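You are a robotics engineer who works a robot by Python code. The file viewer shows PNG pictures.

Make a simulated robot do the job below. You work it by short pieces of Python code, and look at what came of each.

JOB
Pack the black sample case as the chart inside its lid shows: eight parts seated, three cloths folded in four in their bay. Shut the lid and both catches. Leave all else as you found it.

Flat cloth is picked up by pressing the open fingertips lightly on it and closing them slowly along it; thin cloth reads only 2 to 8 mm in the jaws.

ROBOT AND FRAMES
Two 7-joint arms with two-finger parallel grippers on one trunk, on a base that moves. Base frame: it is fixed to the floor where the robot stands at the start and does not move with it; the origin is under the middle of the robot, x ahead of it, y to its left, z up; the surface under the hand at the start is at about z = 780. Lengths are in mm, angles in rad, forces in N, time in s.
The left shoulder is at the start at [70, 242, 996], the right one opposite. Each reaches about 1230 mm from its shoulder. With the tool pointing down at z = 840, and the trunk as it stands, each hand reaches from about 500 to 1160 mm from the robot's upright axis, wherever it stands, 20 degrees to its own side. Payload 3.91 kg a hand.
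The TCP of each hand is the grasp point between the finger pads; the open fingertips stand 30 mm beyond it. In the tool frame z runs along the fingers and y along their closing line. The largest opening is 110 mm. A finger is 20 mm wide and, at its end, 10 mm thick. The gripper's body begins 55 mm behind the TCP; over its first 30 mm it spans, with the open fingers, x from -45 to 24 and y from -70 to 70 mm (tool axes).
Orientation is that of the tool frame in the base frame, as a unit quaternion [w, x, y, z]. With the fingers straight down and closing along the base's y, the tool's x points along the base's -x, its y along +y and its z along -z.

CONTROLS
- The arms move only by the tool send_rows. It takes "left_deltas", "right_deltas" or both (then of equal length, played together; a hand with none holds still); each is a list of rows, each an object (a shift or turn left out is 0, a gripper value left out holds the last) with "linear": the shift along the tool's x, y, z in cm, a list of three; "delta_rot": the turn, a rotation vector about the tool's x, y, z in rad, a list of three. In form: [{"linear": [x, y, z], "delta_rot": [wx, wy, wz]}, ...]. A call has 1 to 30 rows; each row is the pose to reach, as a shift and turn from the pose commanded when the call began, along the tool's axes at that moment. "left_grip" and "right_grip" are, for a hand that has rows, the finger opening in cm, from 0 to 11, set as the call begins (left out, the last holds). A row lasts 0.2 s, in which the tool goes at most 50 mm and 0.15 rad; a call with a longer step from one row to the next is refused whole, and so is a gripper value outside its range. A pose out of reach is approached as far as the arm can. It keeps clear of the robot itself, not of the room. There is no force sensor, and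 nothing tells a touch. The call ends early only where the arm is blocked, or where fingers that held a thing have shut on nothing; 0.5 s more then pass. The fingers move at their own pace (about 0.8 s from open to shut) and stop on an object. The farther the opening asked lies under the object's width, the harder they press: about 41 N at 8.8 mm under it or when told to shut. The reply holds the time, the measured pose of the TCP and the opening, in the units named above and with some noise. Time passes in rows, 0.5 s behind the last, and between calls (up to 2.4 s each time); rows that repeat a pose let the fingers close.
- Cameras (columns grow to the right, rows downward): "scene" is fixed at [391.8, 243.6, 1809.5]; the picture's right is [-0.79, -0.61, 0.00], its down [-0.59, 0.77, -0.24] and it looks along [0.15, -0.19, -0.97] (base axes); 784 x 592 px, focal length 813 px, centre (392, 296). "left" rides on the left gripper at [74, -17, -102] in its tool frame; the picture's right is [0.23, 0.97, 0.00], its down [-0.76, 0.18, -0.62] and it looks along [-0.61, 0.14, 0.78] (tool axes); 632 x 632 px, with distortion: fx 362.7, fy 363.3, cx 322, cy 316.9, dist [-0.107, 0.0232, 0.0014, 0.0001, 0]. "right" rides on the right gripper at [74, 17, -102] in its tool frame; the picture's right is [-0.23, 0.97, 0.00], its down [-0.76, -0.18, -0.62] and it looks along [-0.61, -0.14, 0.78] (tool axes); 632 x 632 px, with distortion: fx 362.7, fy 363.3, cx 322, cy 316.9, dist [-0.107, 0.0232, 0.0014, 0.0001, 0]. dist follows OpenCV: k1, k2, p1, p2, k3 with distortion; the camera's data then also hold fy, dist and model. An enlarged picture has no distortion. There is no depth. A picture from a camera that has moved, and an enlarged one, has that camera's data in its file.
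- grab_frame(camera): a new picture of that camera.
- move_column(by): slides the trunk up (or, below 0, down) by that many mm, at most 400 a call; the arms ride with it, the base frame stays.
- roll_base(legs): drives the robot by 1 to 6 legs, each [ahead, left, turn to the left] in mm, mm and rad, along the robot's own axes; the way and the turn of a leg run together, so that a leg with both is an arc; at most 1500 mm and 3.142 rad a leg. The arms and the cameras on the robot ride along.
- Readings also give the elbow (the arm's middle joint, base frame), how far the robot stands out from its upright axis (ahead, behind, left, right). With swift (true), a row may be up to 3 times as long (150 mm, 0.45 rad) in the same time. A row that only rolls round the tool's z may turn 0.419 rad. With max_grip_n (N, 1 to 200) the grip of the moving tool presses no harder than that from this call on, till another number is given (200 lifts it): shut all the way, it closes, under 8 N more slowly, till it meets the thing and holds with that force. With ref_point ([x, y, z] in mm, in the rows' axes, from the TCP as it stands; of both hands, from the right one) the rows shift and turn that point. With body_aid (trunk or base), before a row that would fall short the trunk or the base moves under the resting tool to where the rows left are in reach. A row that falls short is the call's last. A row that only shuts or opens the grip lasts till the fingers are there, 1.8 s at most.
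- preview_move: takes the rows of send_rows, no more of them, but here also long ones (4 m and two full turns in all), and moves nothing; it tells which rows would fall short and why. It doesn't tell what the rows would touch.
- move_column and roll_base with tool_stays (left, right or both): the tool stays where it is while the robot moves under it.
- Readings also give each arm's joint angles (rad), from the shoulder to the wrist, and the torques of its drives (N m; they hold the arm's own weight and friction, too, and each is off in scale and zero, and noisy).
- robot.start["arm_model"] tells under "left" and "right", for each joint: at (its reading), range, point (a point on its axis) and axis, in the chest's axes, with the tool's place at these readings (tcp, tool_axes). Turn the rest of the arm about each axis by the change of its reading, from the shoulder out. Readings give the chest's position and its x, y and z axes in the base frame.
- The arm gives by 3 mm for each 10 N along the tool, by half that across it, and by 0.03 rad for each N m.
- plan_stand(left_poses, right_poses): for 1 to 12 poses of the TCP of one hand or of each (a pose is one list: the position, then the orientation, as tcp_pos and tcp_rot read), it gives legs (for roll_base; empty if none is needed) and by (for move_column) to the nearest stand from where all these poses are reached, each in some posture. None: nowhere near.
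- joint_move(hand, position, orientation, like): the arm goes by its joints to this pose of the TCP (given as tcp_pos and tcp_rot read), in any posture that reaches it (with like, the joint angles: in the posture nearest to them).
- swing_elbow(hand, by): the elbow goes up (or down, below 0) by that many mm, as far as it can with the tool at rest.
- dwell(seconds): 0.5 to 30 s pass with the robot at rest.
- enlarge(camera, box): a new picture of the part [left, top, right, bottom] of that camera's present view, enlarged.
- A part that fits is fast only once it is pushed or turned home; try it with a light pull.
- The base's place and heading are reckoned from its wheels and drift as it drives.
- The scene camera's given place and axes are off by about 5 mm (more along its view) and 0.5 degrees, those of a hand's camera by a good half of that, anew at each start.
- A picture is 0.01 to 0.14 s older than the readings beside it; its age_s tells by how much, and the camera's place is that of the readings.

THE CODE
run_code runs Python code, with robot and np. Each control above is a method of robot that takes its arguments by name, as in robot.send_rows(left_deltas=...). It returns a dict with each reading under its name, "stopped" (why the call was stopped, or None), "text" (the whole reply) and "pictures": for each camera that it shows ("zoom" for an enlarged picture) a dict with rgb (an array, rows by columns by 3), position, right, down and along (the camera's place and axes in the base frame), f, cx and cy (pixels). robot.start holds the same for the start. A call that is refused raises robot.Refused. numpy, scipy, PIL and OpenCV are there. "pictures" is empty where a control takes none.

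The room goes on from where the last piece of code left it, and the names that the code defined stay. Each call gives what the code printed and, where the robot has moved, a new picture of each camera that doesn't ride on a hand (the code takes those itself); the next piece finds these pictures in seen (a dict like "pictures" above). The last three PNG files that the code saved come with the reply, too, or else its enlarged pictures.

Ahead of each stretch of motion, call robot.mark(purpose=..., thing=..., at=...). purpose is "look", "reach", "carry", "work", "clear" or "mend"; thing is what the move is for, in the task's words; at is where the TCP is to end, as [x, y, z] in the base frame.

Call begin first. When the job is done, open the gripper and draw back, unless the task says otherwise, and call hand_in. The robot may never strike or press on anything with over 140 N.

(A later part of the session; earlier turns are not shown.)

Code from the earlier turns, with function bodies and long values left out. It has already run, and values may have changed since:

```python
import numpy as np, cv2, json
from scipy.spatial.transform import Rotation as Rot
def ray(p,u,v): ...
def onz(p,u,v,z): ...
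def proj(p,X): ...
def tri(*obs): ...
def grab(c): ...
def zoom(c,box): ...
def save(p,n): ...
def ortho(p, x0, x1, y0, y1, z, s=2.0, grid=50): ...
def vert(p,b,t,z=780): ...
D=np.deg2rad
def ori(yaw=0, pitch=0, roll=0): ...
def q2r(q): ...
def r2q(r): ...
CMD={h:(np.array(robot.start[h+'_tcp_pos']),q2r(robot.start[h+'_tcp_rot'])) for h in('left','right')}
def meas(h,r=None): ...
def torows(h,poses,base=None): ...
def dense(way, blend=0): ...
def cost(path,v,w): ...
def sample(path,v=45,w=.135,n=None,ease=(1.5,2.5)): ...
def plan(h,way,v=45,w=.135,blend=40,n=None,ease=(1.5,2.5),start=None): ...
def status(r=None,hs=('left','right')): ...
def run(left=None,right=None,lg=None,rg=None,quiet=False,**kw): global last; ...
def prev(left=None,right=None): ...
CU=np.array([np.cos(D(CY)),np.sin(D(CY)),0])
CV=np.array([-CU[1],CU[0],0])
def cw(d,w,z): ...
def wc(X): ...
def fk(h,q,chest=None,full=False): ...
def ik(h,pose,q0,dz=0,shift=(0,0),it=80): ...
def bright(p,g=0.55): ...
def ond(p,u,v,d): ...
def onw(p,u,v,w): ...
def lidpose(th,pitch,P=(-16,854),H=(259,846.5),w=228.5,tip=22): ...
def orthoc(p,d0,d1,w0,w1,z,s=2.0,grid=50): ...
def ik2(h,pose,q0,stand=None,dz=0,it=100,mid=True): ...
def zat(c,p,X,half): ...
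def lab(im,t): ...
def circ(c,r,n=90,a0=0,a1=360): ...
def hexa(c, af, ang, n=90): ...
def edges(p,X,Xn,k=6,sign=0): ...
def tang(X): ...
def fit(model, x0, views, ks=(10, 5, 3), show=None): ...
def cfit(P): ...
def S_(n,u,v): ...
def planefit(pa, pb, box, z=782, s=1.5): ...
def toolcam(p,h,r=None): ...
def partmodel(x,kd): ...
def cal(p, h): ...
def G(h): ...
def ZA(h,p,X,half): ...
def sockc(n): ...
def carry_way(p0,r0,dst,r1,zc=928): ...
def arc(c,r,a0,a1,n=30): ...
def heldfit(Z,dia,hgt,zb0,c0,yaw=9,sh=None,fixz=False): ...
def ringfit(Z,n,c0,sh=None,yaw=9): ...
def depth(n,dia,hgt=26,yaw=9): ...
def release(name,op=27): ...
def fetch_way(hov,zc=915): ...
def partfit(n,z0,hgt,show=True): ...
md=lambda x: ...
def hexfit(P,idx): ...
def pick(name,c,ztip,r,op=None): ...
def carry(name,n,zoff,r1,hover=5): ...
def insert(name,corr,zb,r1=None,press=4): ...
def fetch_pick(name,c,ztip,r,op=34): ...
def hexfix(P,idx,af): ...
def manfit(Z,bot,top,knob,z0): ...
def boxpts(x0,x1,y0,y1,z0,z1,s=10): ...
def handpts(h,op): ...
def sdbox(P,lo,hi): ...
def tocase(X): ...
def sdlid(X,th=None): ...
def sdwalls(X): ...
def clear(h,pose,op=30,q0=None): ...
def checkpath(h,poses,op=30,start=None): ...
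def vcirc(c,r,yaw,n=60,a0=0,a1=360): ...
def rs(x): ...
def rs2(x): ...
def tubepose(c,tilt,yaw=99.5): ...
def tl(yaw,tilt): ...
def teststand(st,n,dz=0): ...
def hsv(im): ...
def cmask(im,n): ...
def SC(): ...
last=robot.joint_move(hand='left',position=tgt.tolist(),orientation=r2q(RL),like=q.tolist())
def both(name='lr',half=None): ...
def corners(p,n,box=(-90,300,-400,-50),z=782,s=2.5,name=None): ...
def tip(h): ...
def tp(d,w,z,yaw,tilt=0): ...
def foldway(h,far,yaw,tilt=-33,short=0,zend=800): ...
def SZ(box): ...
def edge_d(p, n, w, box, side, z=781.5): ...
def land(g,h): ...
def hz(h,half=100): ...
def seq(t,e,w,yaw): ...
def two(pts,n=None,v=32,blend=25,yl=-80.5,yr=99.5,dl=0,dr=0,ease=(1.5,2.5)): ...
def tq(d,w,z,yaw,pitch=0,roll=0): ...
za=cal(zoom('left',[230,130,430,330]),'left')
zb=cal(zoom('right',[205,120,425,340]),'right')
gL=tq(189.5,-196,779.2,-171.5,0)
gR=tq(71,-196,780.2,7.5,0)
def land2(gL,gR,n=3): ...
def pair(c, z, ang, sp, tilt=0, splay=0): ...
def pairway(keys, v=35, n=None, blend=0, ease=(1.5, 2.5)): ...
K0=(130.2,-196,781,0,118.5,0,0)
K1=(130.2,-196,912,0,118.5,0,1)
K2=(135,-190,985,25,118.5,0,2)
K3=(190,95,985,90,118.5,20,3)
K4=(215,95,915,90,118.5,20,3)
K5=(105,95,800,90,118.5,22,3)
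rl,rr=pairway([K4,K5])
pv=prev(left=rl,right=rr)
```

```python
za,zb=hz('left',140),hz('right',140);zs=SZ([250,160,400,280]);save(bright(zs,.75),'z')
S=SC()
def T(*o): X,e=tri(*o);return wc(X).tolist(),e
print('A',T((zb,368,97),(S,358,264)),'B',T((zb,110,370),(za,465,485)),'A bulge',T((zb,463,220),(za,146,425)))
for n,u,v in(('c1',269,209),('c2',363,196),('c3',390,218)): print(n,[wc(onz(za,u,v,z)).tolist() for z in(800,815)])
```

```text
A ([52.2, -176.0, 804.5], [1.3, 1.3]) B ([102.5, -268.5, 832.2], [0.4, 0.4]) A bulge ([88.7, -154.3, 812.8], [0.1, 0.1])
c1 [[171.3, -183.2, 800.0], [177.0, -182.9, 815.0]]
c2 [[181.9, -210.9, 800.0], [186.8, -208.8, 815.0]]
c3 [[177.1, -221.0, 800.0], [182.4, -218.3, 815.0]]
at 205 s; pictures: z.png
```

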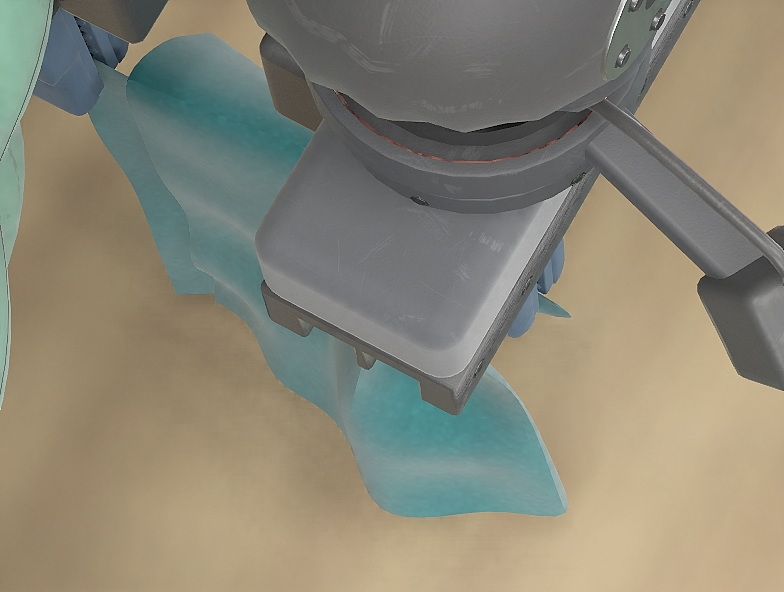

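```python
def pair(c,z,ang,sp,lean=0,splay=0):
    # ang 0: left hand far, right near. lean>0: fingers trail to the right of the line from right to left hand
    u=np.array([np.cos(D(ang)),np.sin(D(ang))]);U=u[0]*CU+u[1]*CV;out=[]
    for s,y in((1,-170.5),(-1,9.5)):
        r=Rot.from_rotvec(-U*D(lean))*ori(y+ang,splay);q=np.array(c)+s*u*sp/2
        out.append((cw(q[0],q[1],z)-r.apply([0,0,30]),r))
    return out
SP=118.5
keys=[K1,(106,-90,912,0,SP,3,1),(104,5,900,0,SP,10,1),(104,70,868,0,SP,16,1),(104,112,825,0,SP,18,1),(104,130,798,0,SP,18,1)]
rl,rr=pairway(keys,v=22,blend=25);print(len(rl));pv=prev(left=rl,right=rr);oL=checkpath('left',rl,4);oR=checkpath('right',rr,4)
print(clear('left',rl[-1],24),clear('right',rr[-1],24))
```

```text
20
right hand would fall short: row 15, 16, 17, 18, 19, 20 (row 15: the arm would meet the other arm; short by 4.0 mm and 0.0 rad; the last pose is in reach with the trunk moved by 50.0 mm; with body_aid the robot looks for a place from which the rows are in reach)
rows 20 min lid/arm/wall [ 3. 58. 17.] at [18 18 19] ik 0.001 q end [ 1.57  1.23 -1.53  1.82  1.85 -1.44 -2.56]
rows 20 min lid/arm/wall [173. 182.  16.] at [19 19 19] ik 0.001 q end [ 1.75 -0.39 -1.73  1.19  1.79 -1.74  1.54]
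{'lid': 3, 'arm': 58, 'wall': 7, 'e': np.float64(0.0), 'q': [1.56, 1.23, -1.53, 1.82, 1.85, -1.44, -2.56]} {'lid': 173, 'arm': 182, 'wall': 7, 'e': np.float64(0.0), 'q': [1.75, -0.39, -1.73, 1.19, 1.78, -1.74, 1.55]}
at 205 s; pictures: scene
```

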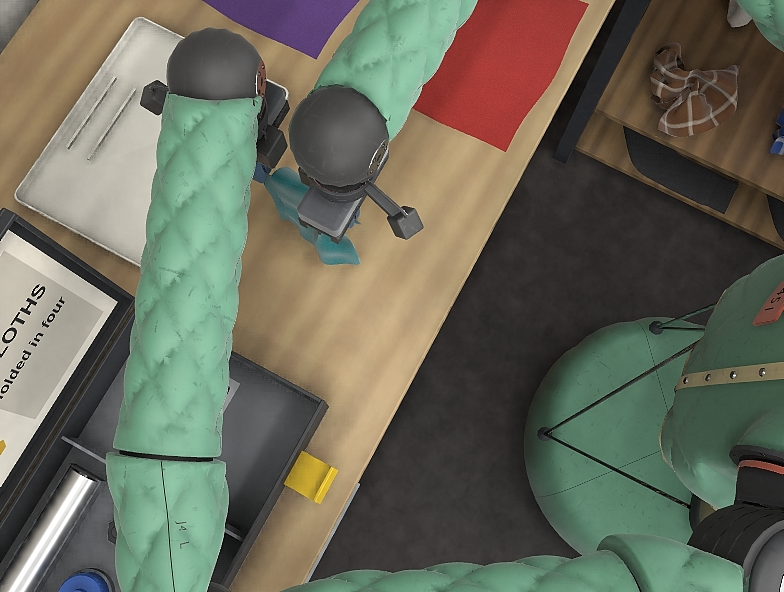

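```python
def pair(c,z,ang,sp,lean=0,splay=0,back=0):
    u=np.array([np.cos(D(ang)),np.sin(D(ang))]);U=u[0]*CU+u[1]*CV;out=[]
    for s,y in((1,-170.5),(-1,9.5)):
        r=Rot.from_rotvec(-U*D(lean))*ori(y+ang,splay-s*back);q=np.array(c)+s*u*sp/2
        out.append((cw(q[0],q[1],z)-r.apply([0,0,30]),r))
    return out
def baykeys(dc=102,dz=0,sh=0,sp=SP,wend=130):
    return [(dc,5-sh,900,0,sp,10,1,5),(dc,70-sh,868+dz*.3,0,sp,16,1,5),(dc,wend-18-sh,825+dz*.7,0,sp,18,1,5),(dc,wend-sh,798+dz,0,sp,18,1,5)]
K1=(130.2,-196,912,0,118.5,0,1,0)
for sh in(100,130,160,200):
    rl,rr=pairway([K1]+baykeys(sh=sh),v=30,blend=25);print(sh,robot.preview_move(left_deltas=torows('left',rl),right_deltas=torows('right',rr))['text'])
rl,rr=pairway([(102,-60,908,0,SP,3,1,4)]+baykeys(),v=22,blend=25);oL=checkpath('left',rl,4);oR=checkpath('right',rr,4)
```

```text
100 every row is in reach
130 every row is in reach
160 every row is in reach
200 every row is in reach
rows 13 min lid/arm/wall [16. 79. 17.] at [11 11 12] ik 0.0 q end [ 1.58  1.26 -1.54  1.87  1.8  -1.36 -2.54]
rows 13 min lid/arm/wall [183. 203.   8.] at [11 12 12] ik 0.0 q end [ 1.77 -0.39 -1.74  1.24  1.73 -1.72  1.57]
at 205 s; pictures: scene
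```

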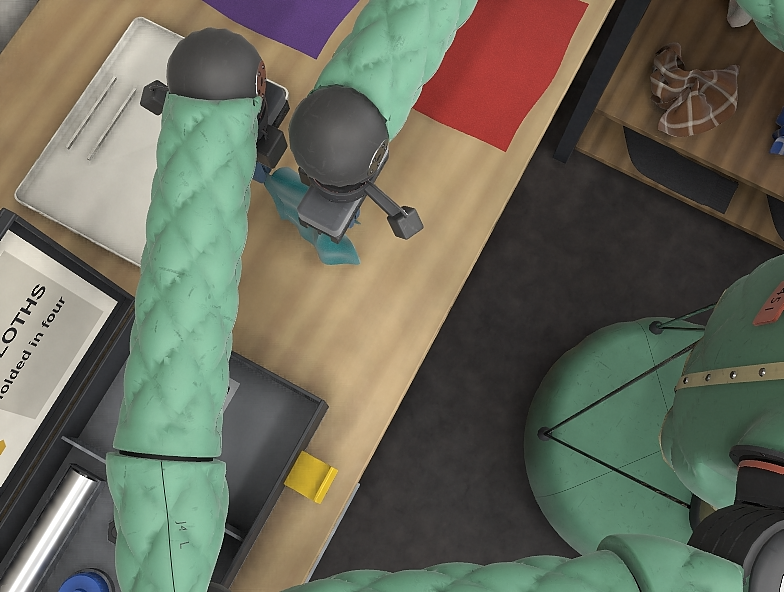

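```python
def drive(legs,**kw):
    global last
    last=robot.roll_base(legs=legs,**kw)
    if last['stopped']: print('STOPPED',last['text'])
    old={h:CMD[h] for h in CMD}
    for h in CMD: CMD[h]=meas(h)
    print('base',last['robot x, y, heading'],'case',wc([*last['robot x, y, heading'][:2],0]),'tips',tip('left'),tip('right'),last['left_grip_width'],last['right_grip_width'])
robot.mark(purpose='carry',thing='teal cloth',at=cw(170,-76,942).tolist())
drive([[-20,120,0]])
a,b=both('lr')
save(np.hstack([bright({'rgb':orthoc(z,-40,300,-120,120,847,2,20)},.7) for z in(a,b)]),'o2')
```

```text
base [-20.3, -53.6, 0.159] case [-578.1 -168.9    0. ] tips [170.  -80.3 912.1] [ 52.2 -79.9 912. ] 1.8 1.8
at 208 s; pictures: scene, lr.png, o2.png
```

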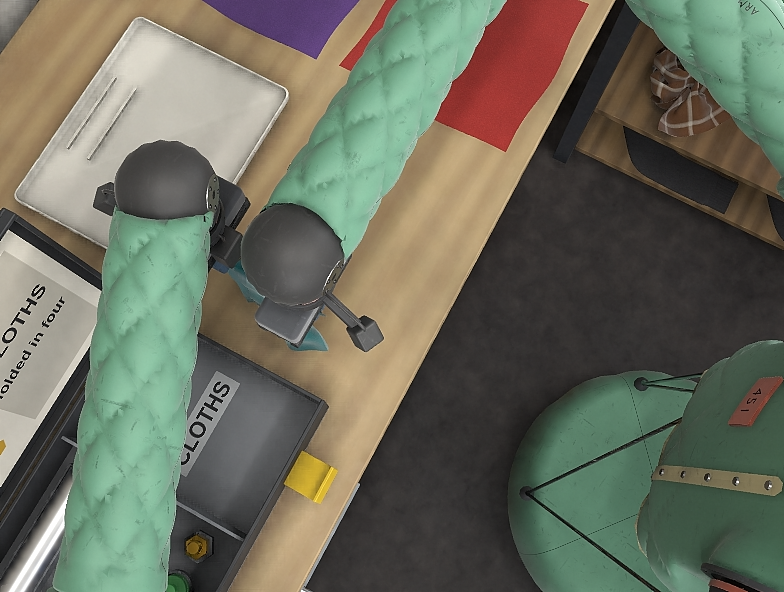

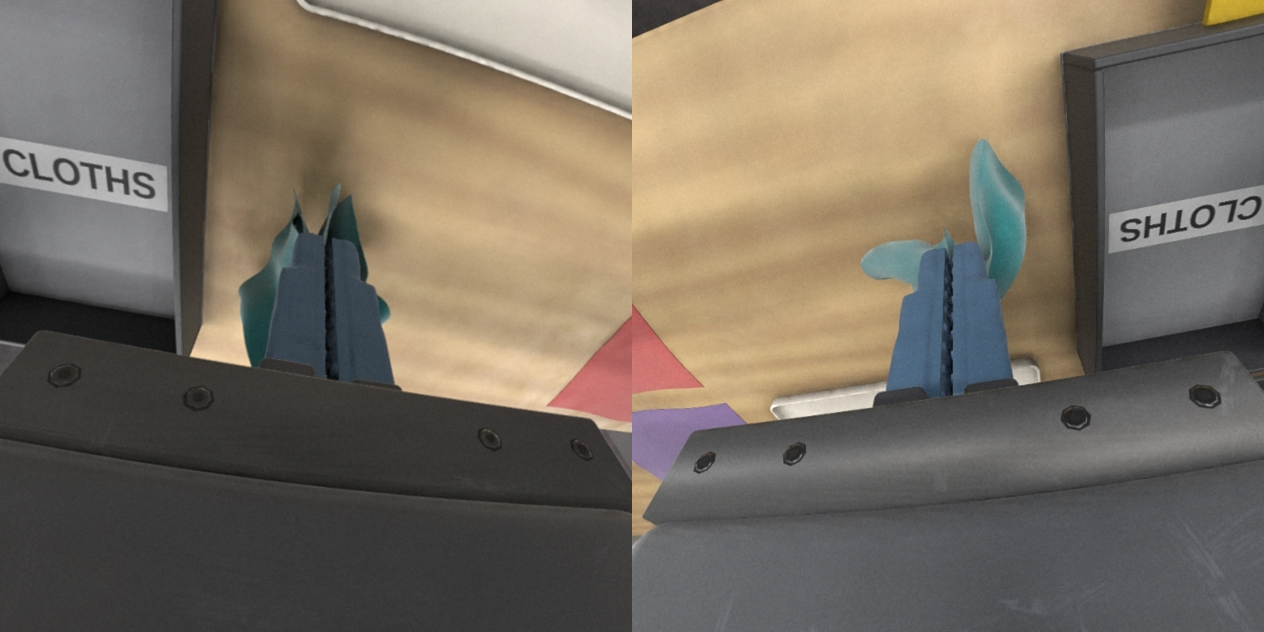

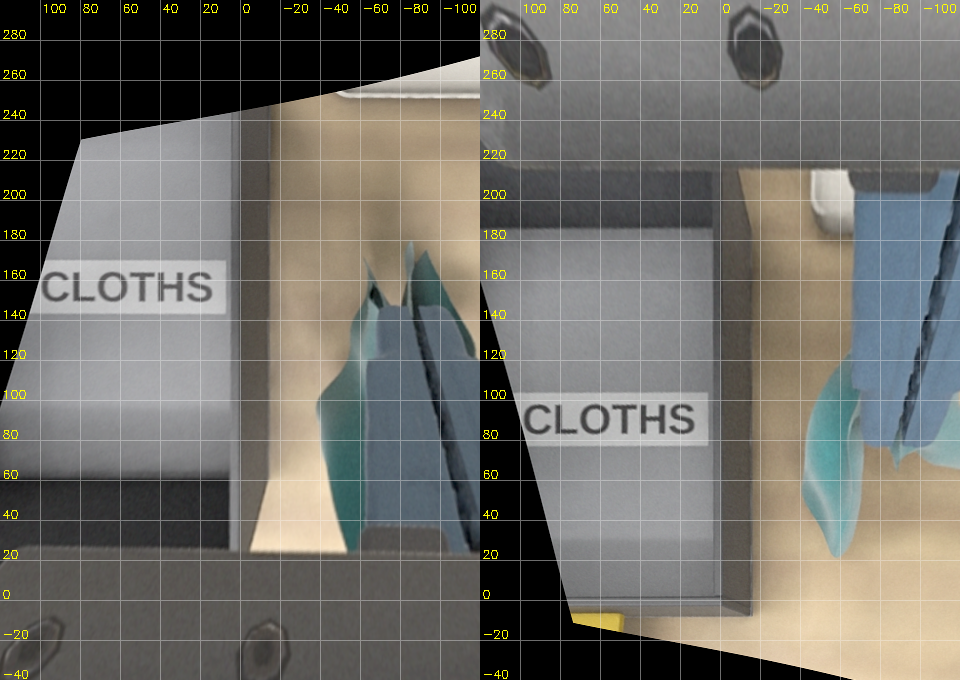

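```python
SP=118.2
rl,rr=pairway([(111,-80,912,0,SP,0,1,0)]+baykeys(sp=SP),v=20,blend=25);pv=prev(left=rl,right=rr);oL=checkpath('left',rl,4)
if 'every row' in pv['text']:
    robot.mark(purpose='carry',thing='teal cloth',at=rl[-1][0].tolist())
    run(left=rl,right=rr)
    a,b=both('lr');save(SZ([60,290,340,540]),'z')
```

```text
every row is in reach
rows 15 min lid/arm/wall [16. 79. 17.] at [13 13 14] ik 0.001 q end [ 1.55  1.1  -1.51  1.91  1.74 -1.33 -2.34]
left [655.2 372.9 826.5] err [-0.6  1.   0. ] rerr 0.008 grip 1.8 q [ 1.56  1.1  -1.51  1.93  1.74 -1.35 -2.32] elb [210.0, 700.0, 989.0]
right [538.3 353.6 826.7] err [0.1 1.4 0.3] rerr 0.005 grip 1.8 q [ 1.78 -0.15 -1.73  1.54  1.7  -1.71  1.63] elb [582.0, -87.0, 1095.0]
at 213 s; pictures: scene, lr.png, z.png
```

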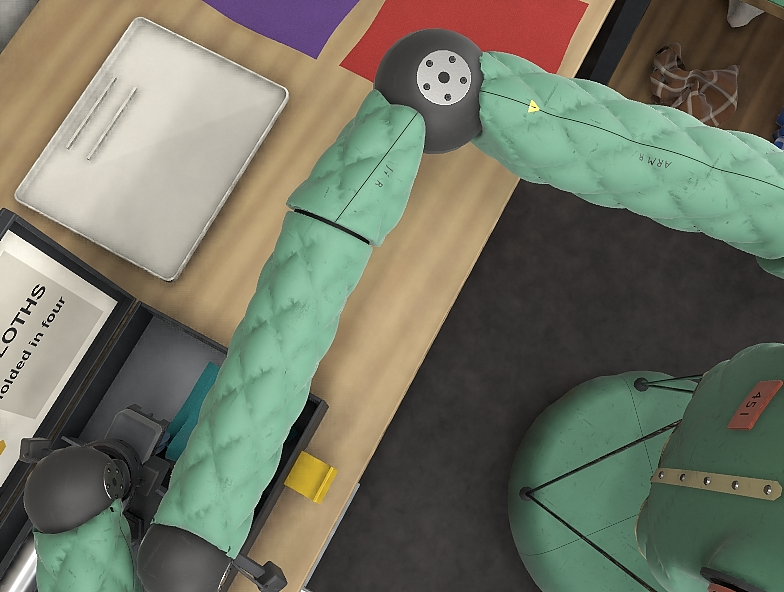

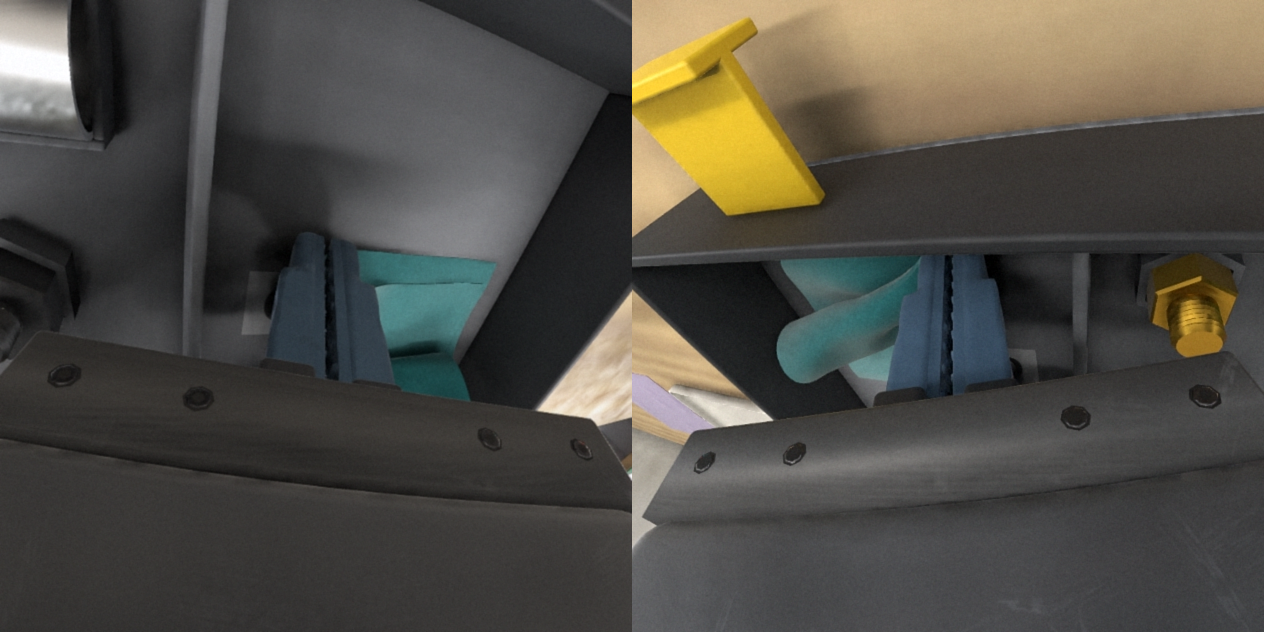

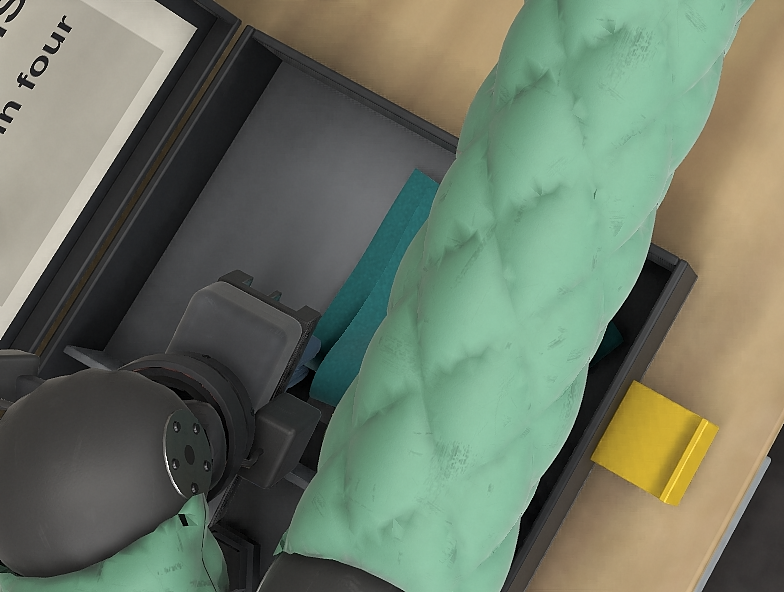

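```python
robot.mark(purpose='clear',thing='teal cloth',at=cw(161,130,930).tolist())
run(left=[CMD['left']],right=[CMD['right']],lg=22,rg=22)
K=baykeys(sp=SP)[-1]
rl,rr=pairway([K,(102,141,803,0,SP,12,1,5),(102,143,850,0,SP,8,1,5),(102,110,900,0,SP+6,3,1,5)],v=30,blend=10);pv=prev(left=rl,right=rr);checkpath('left',rl,22);checkpath('right',rr,22)
if 'every row' in pv['text']:
    run(left=rl,right=rr)
    a,b=both('lr');za,zb=hz('left',150),hz('right',150);save(np.hstack([bright(za,.75),bright(zb,.75)]),'lr2')
```

```text
left [655.8 373.4 826.9] err [-0.   1.5  0.4] rerr 0.005 grip 21.8 q [ 1.56  1.1  -1.5   1.93  1.74 -1.34 -2.32] elb [209.0, 700.0, 989.0]
right [538.2 353.  826.4] err [-0.   0.8  0. ] rerr 0.005 grip 21.8 q [ 1.78 -0.14 -1.73  1.54  1.7  -1.71  1.63] elb [582.0, -87.0, 1095.0]
every row is in reach
rows 7 min lid/arm/wall [17. 79.  7.] at [0 0 0] ik 0.001 q end [ 1.73  0.97 -1.52  1.89  1.69 -1.63 -2.2 ]
rows 7 min lid/arm/wall [183. 204.   7.] at [0 0 0] ik 0.001 q end [ 1.82  0.   -1.57  1.66  1.71 -1.61  1.64]
left [663.3 347.1 929.9] err [-0.1  2.   0. ] rerr 0.004 grip 21.8 q [ 1.73  0.98 -1.5   1.91  1.69 -1.64 -2.19] elb [265.0, 671.0, 1045.0]
right [539.5 325.4 929.5] err [-0.4  0.9 -0.3] rerr 0.003 grip 21.8 q [ 1.83  0.01 -1.57  1.68  1.72 -1.61  1.66] elb [599.0, -167.0, 1128.0]
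at 215 s; pictures: scene, lr.png, lr2.png
```

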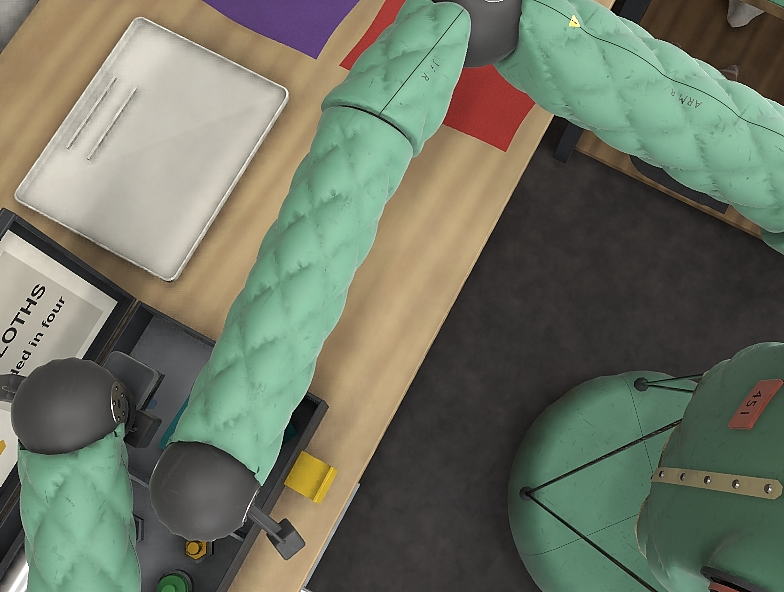

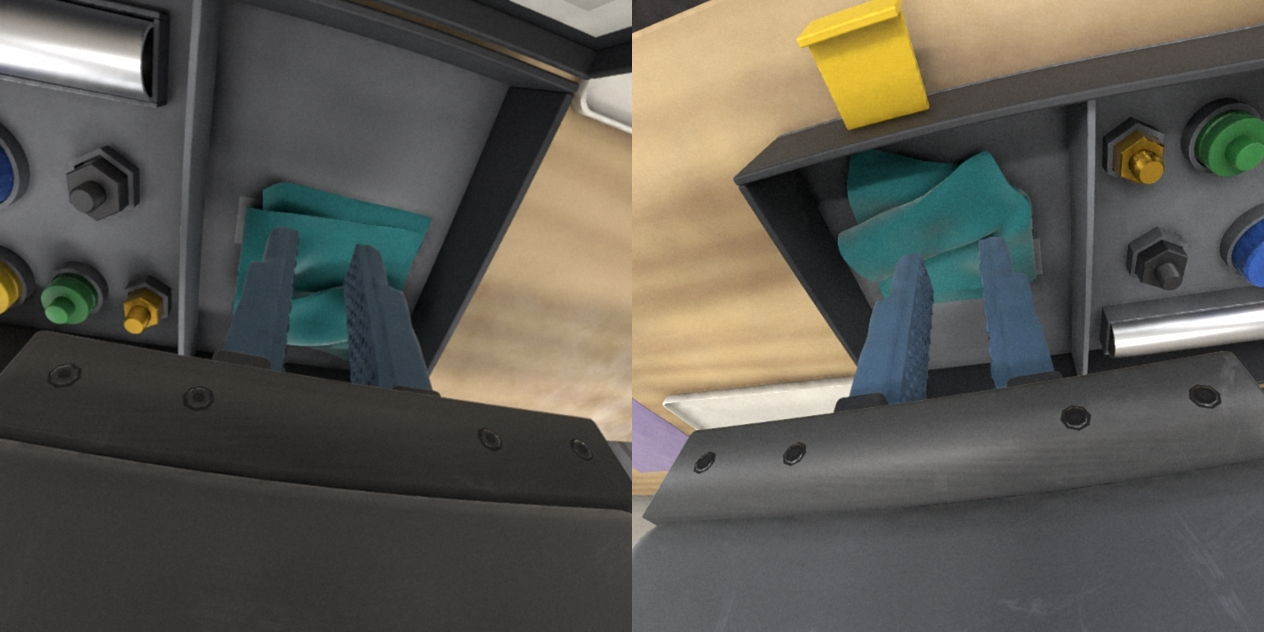

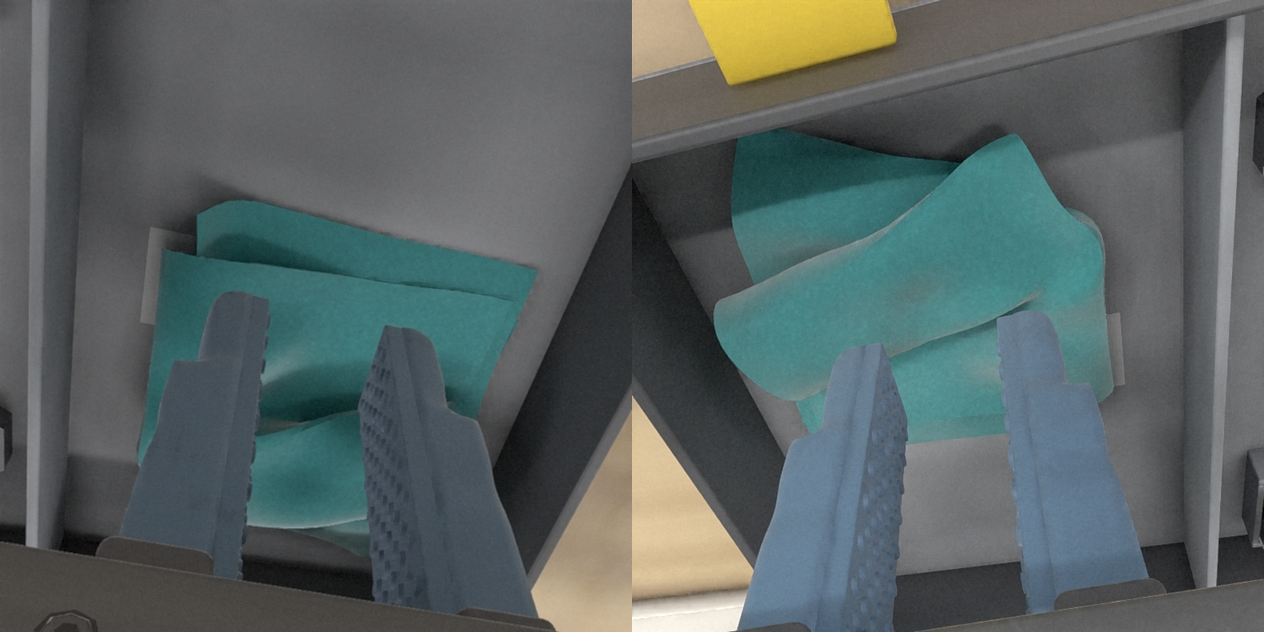

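```python
save(np.hstack([bright({'rgb':orthoc(z,0,190,0,185,795,3.4,20)},.7) for z in(za,zb)]),'o2')
zc=cal(zoom('right',[190,140,330,300]),'right');zd=cal(zoom('left',[280,260,420,400]),'left');save(np.hstack([bright(zd,.65),bright(zc,.65)]),'lr')
```

```text
at 215 s; pictures: o2.png, lr.png
```

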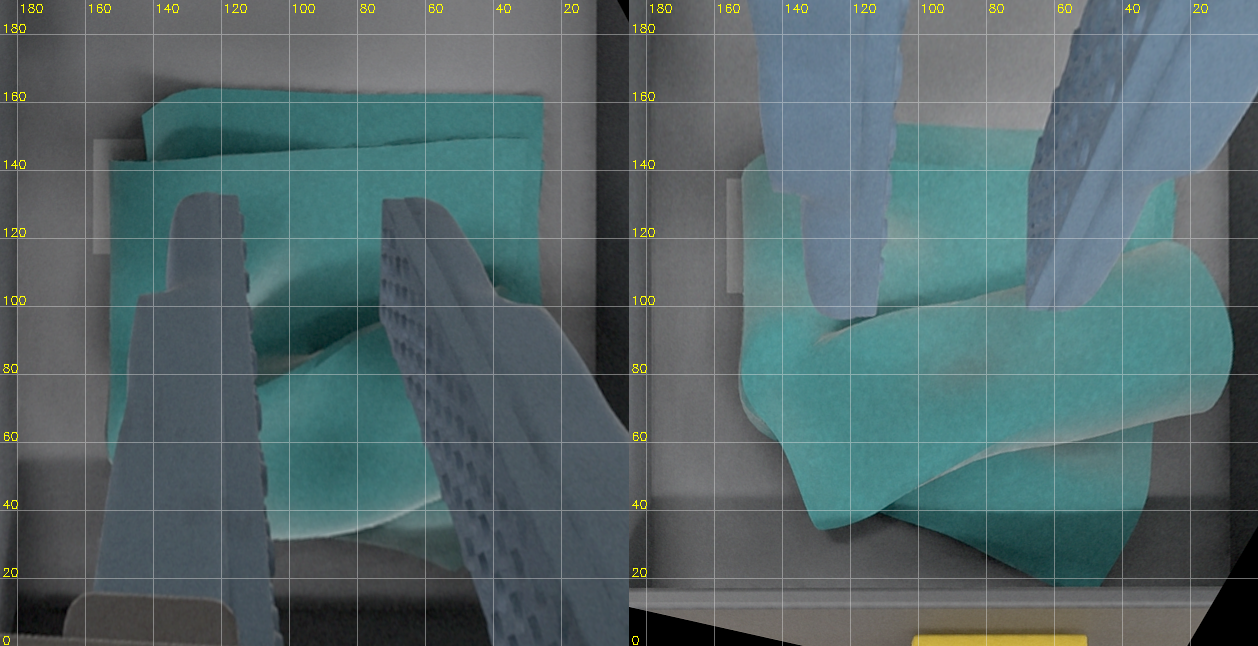

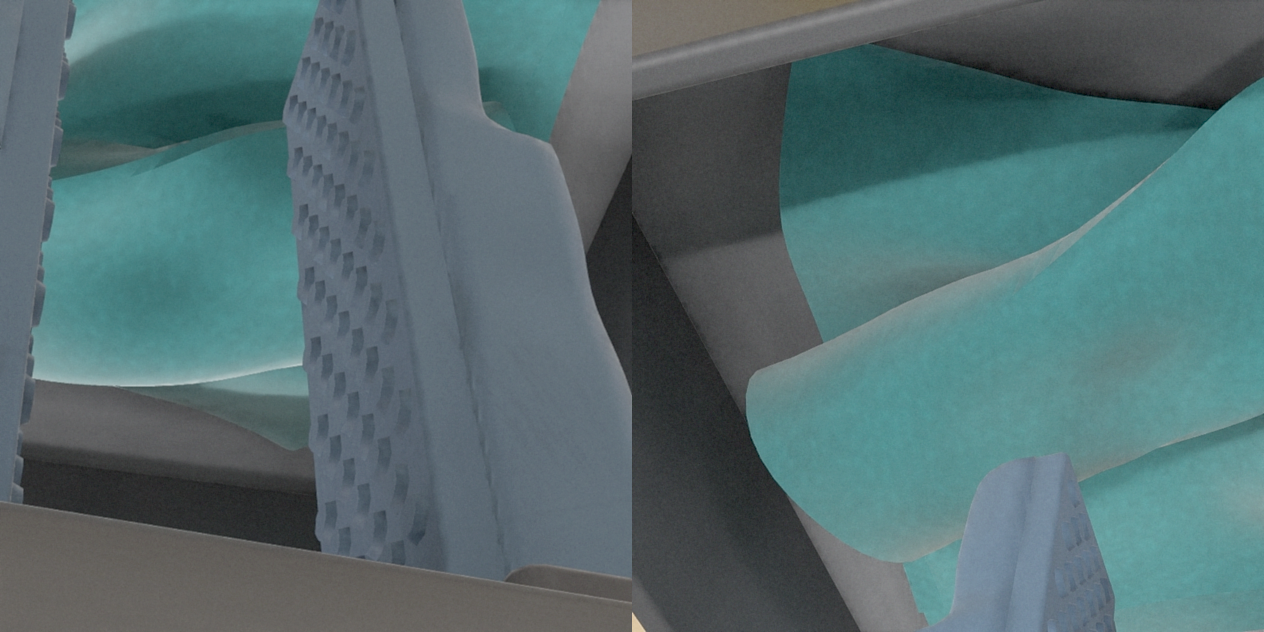

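```python
k0=(102,110,900,0,SP+6,3,1,5);k1=(124,94,880,82,100,0,5,0)
rl,rr=pairway([k0,k1],v=45)
pin=tq(132,138,788,-80.5,4);st=tq(118,46,795,99.5,5)
rl+=plan('left',[(pin[0]+[0,0,10],pin[1]),pin],start=rl[-1],n=4,blend=5);rr+=plan('right',[(st[0]+[0,0,10],st[1]),st],start=rr[-1],n=4,blend=5)
sw=plan('right',[tq(88,46,801,99.5,5),tq(52,46,813,99.5,5),tq(27,46,808,99.5,5)],start=st,v=16,blend=15)
pv=prev(left=rl+[pin]*len(sw),right=rr+sw);checkpath('left',rl,4);checkpath('right',rr+sw,4)
if 'every row' in pv['text']:
    robot.mark(purpose='mend',thing='teal cloth',at=sw[-1][0].tolist())
    run(left=rl,right=rr,lg=0,rg=0,max_grip_n=200)
    _=both('lr0',170)
    run(right=sw)
    _=both('lr',200)
```

```text
every row is in reach
rows 17 min lid/arm/wall [30. 87. 29.] at [ 1  4 16] ik 0.001 q end [ 1.63  1.06 -1.61  1.96  1.65 -1.52 -0.66]
rows 25 min lid/arm/wall [ 77. 107.   0.] at [16 16 24] ik 0.001 q end [ 1.62  0.18 -1.55  1.83  1.62 -1.5   0.08]
left [628.6 369.4 818.2] err [-0.5  1.1  0.3] rerr 0.003 grip 0.0 q [ 1.66  1.06 -1.62  1.98  1.65 -1.52 -0.65] elb [228.0, 692.0, 1013.0]
right [631.1 271.7 825.3] err [-0.1  1.1  0.4] rerr 0.005 grip 0.0 q [ 1.61  0.17 -1.56  1.66  1.61 -1.49 -0.09] elb [628.0, -251.0, 1014.0]
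right [541.6 256.3 837.7] err [ 0.1  0.7 -0.2] rerr 0.005 grip 0.0 q [ 1.64  0.18 -1.55  1.85  1.62 -1.49  0.1 ] elb [628.0, -257.0, 1025.0]
at 221 s; pictures: scene, lr0.png, lr.png
```

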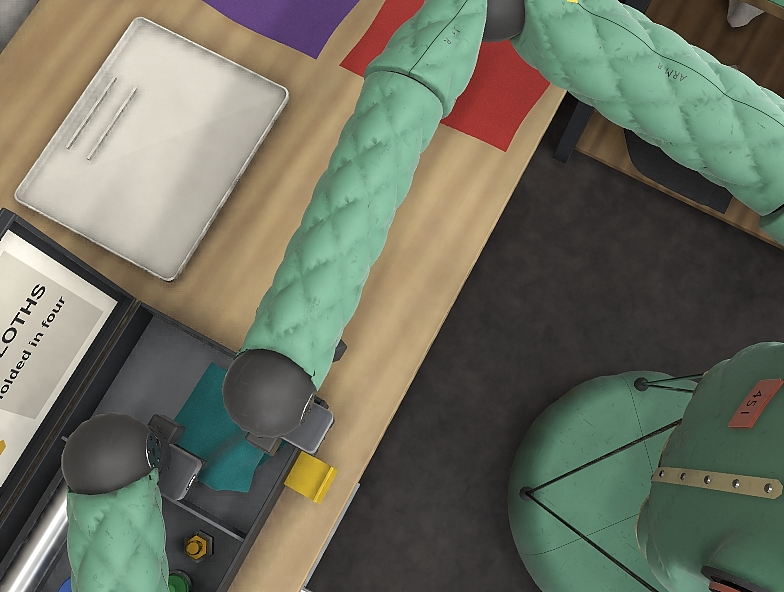

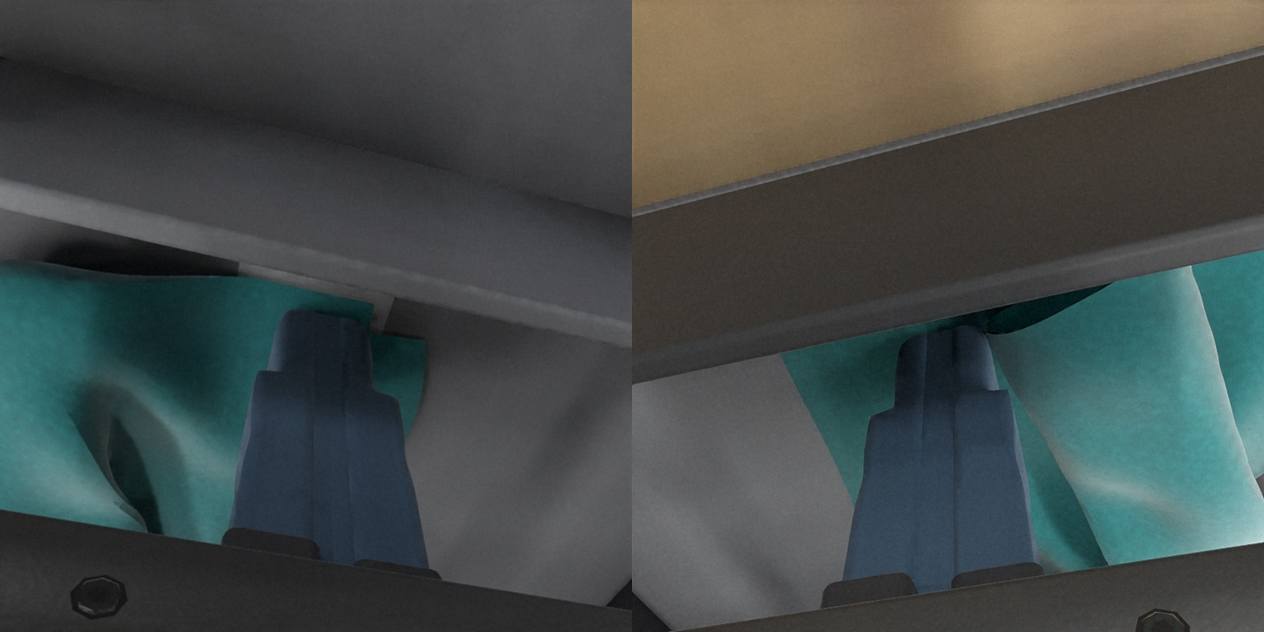

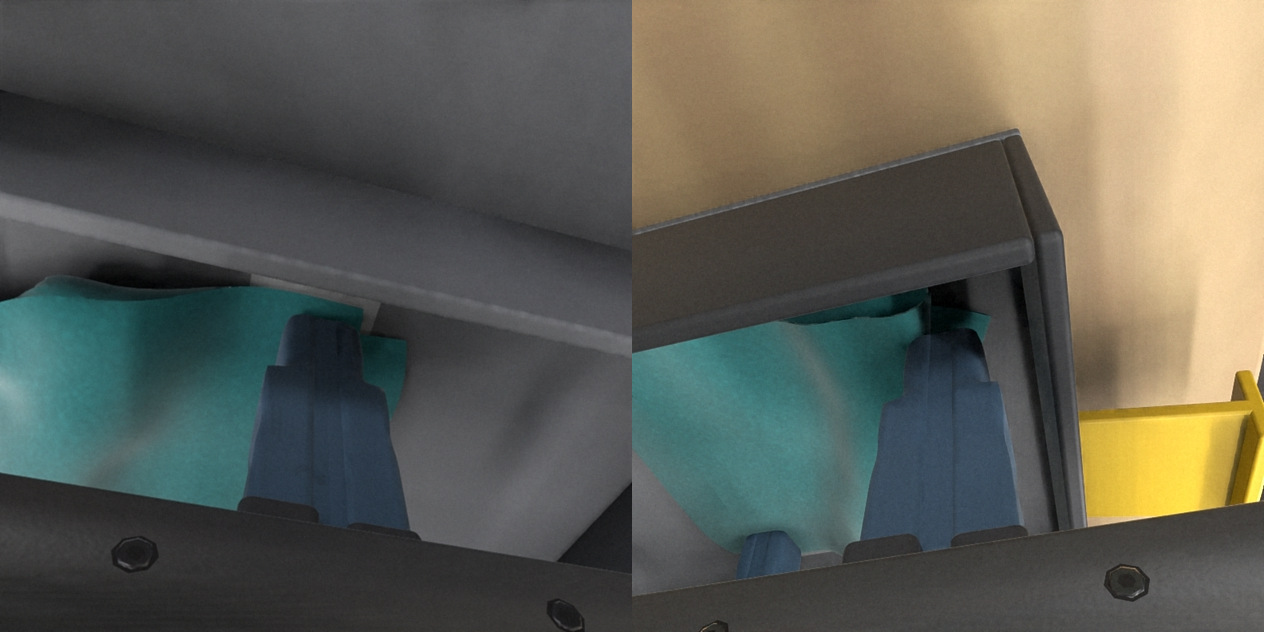

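```python
rr=plan('right',[tq(33,46,791,99.5,5)],n=2,ease=(.5,1))
rr+=plan('right',[tq(40,46,860,99.5,4),tq(70,10,900,99.5,2)],start=rr[-1],n=4,blend=20)
rl=[pin]*2+plan('left',[tq(130,138,860,-80.5,4),tq(90,160,900,-80.5,2)],n=4,blend=20)
pv=prev(left=rl,right=rr)
if 'every row' in pv['text']:
    robot.mark(purpose='clear',thing='teal cloth',at=rr[-1][0].tolist())
    run(left=rl,right=rr)
    za,zb=hz('left',170),hz('right',170);save(np.hstack([bright(za,.75),bright(zb,.75)]),'lr2')
    save(np.hstack([bright({'rgb':orthoc(z,0,190,0,185,792,3.2,20)},.7) for z in(za,zb)]),'o2')
```

```text
every row is in reach
Traceback (most recent call last):
  File "code92", line 8, in <module>
    run(left=rl,right=rr)
    ~~~^^^^^^^^^^^^^^^^^^
  File "code6", line 69, in run
    last=robot.send_rows(**args)
Refused: row 4 steps farther than a row can; nothing moved
at 221 s; pictures: scene
```

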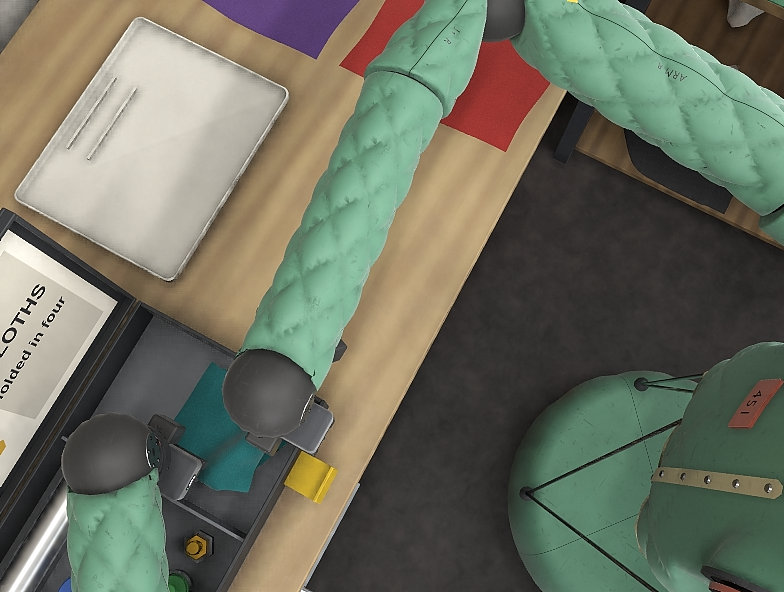

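```python
rr=plan('right',[tq(33,46,791,99.5,5)],n=2,ease=(.5,1))
rr+=plan('right',[tq(40,46,860,99.5,4),tq(70,10,900,99.5,2)],start=rr[-1],n=5,blend=20)
rl=[pin]*2+plan('left',[tq(130,138,860,-80.5,4),tq(90,160,900,-80.5,2)],n=5,blend=20)
robot.mark(purpose='clear',thing='teal cloth',at=rr[-1][0].tolist())
run(left=rl,right=rr)
za,zb=hz('left',170),hz('right',170);save(np.hstack([bright(za,.75),bright(zb,.75)]),'lr2')
save(np.hstack([bright({'rgb':orthoc(z,0,190,0,185,792,3.2,20)},.7) for z in(za,zb)]),'o2')
```

```text
left [584.7 383.  930. ] err [0.5 0.9 0. ] rerr 0.005 grip 0.0 q [ 1.8   1.12 -1.57  2.04  1.77 -1.68 -0.64] elb [195.0, 702.0, 1051.0]
right [589.7 229.5 929.9] err [ 0.1  0.8 -0.1] rerr 0.005 grip 0.0 q [ 1.72  0.22 -1.48  1.77  1.74 -1.62 -0.01] elb [623.0, -279.0, 1075.0]
at 223 s; pictures: scene, lr2.png, o2.png
```

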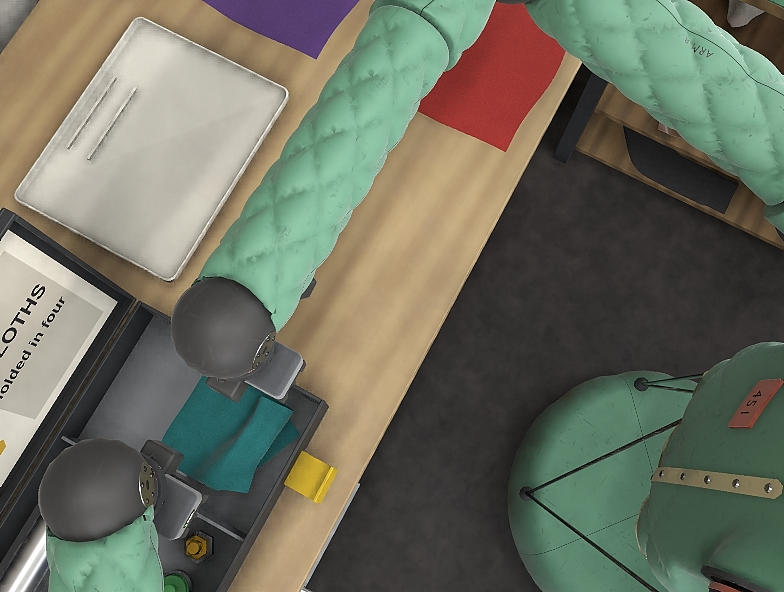

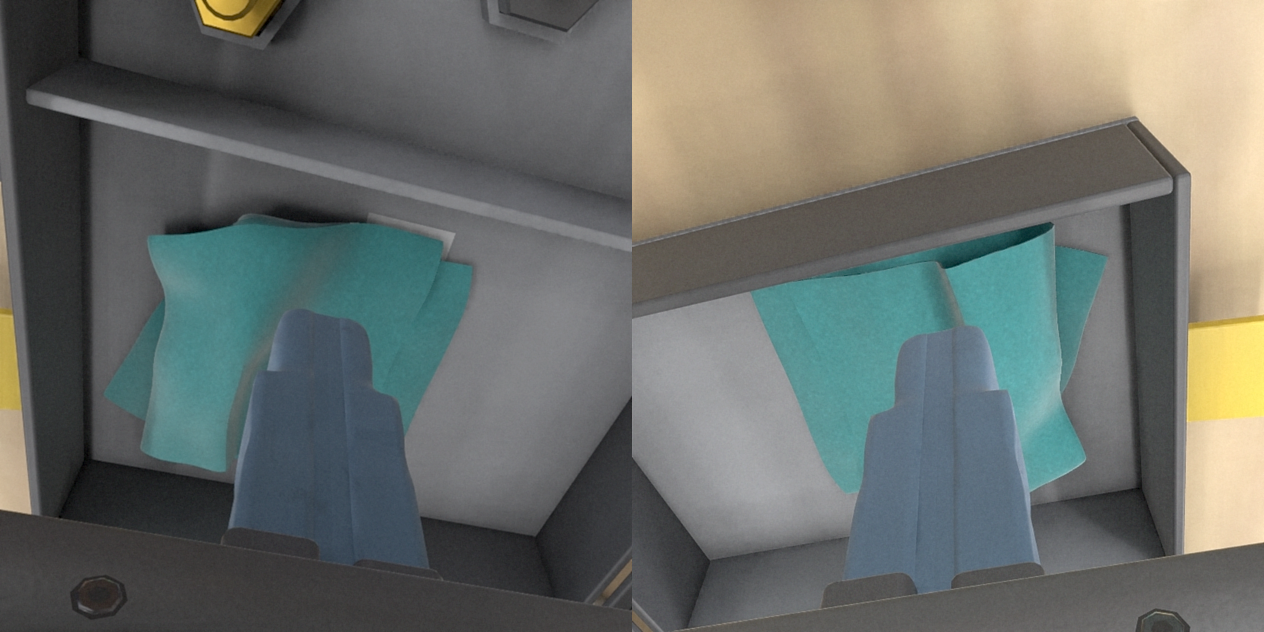

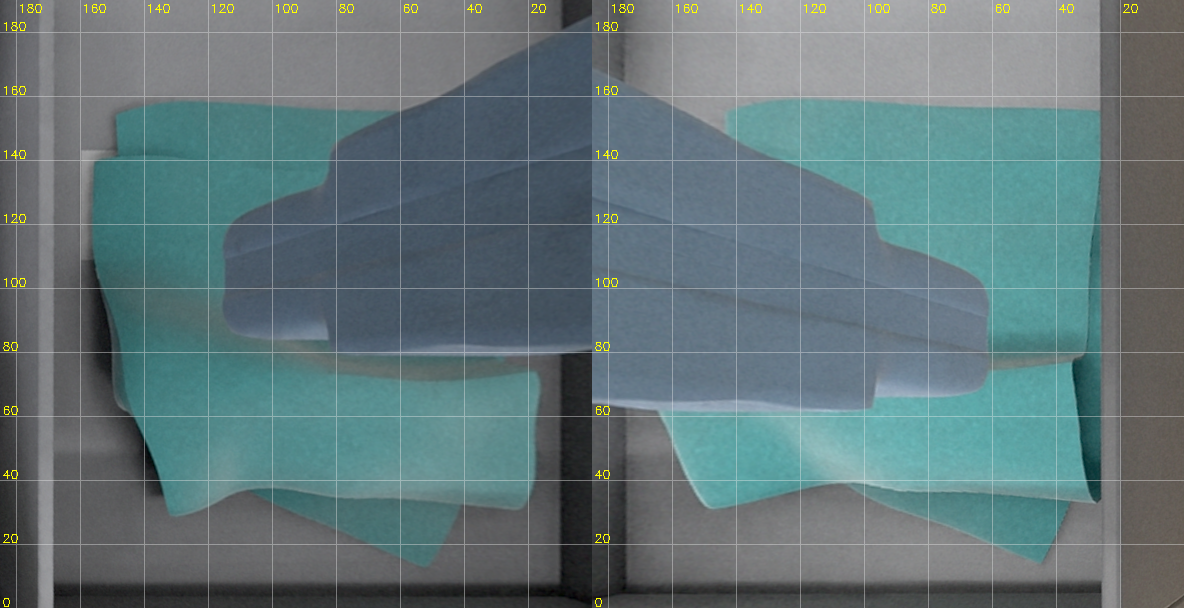

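```python
for nm,dd in(('red',90),('purple',386)):
    r=robot.preview_move(left_deltas=torows('left',[tq(dd,-300,880,-80.5),tq(dd,-432,780,-80.5),tq(dd,-432,910,-80.5)]),right_deltas=torows('right',[tq(dd,-560,880,99.5),tq(dd,-672,780,99.5),tq(dd,-672,910,99.5)]));print(nm,r['text'])
rl=plan('left',[tq(70,60,915,-80.5,8),tq(50,-250,915,-84,38)],blend=40,n=13);rr=plan('right',[tq(90,-60,900,99.5,2),tq(150,-480,880,99.5,0)],blend=40,n=13)
pv=prev(left=rl,right=rr);checkpath('right',rr);print(ik2('right',rr[-1],last['right_joint angles'])[2][3].round(0))
if 'every row' in pv['text']:
    robot.mark(purpose='reach',thing='red cloth',at=rr[-1][0].tolist())
    run(left=rl,right=rr,lg=48,rg=48)
    a,b=both('lr');save(bright(SZ([100,330,340,540]),.7),'z')
```

```text
red every row is in reach
purple every row is in reach
every row is in reach
rows 13 min lid/arm/wall [126. 162.  53.] at [1 1 0] ik 0.001 q end [ 1.68  0.99 -1.49  1.89  1.68 -1.71 -0.66]
[ 481. -656. 1026.]
left [610.5  -9.9 937.8] err [-0.2  1.7 -0.8] rerr 0.004 grip 47.8 q [ 1.64  0.66 -1.44  2.07  1.84 -1.05 -0.23] elb [404.0, 567.0, 1026.0]
right [ 749.3 -239.   910.1] err [0.1 1.3 0.1] rerr 0.004 grip 47.5 q [ 1.69  0.99 -1.49  1.91  1.68 -1.71 -0.65] elb [476.0, -659.0, 1031.0]
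at 227 s; pictures: scene, lr.png, z.png
```

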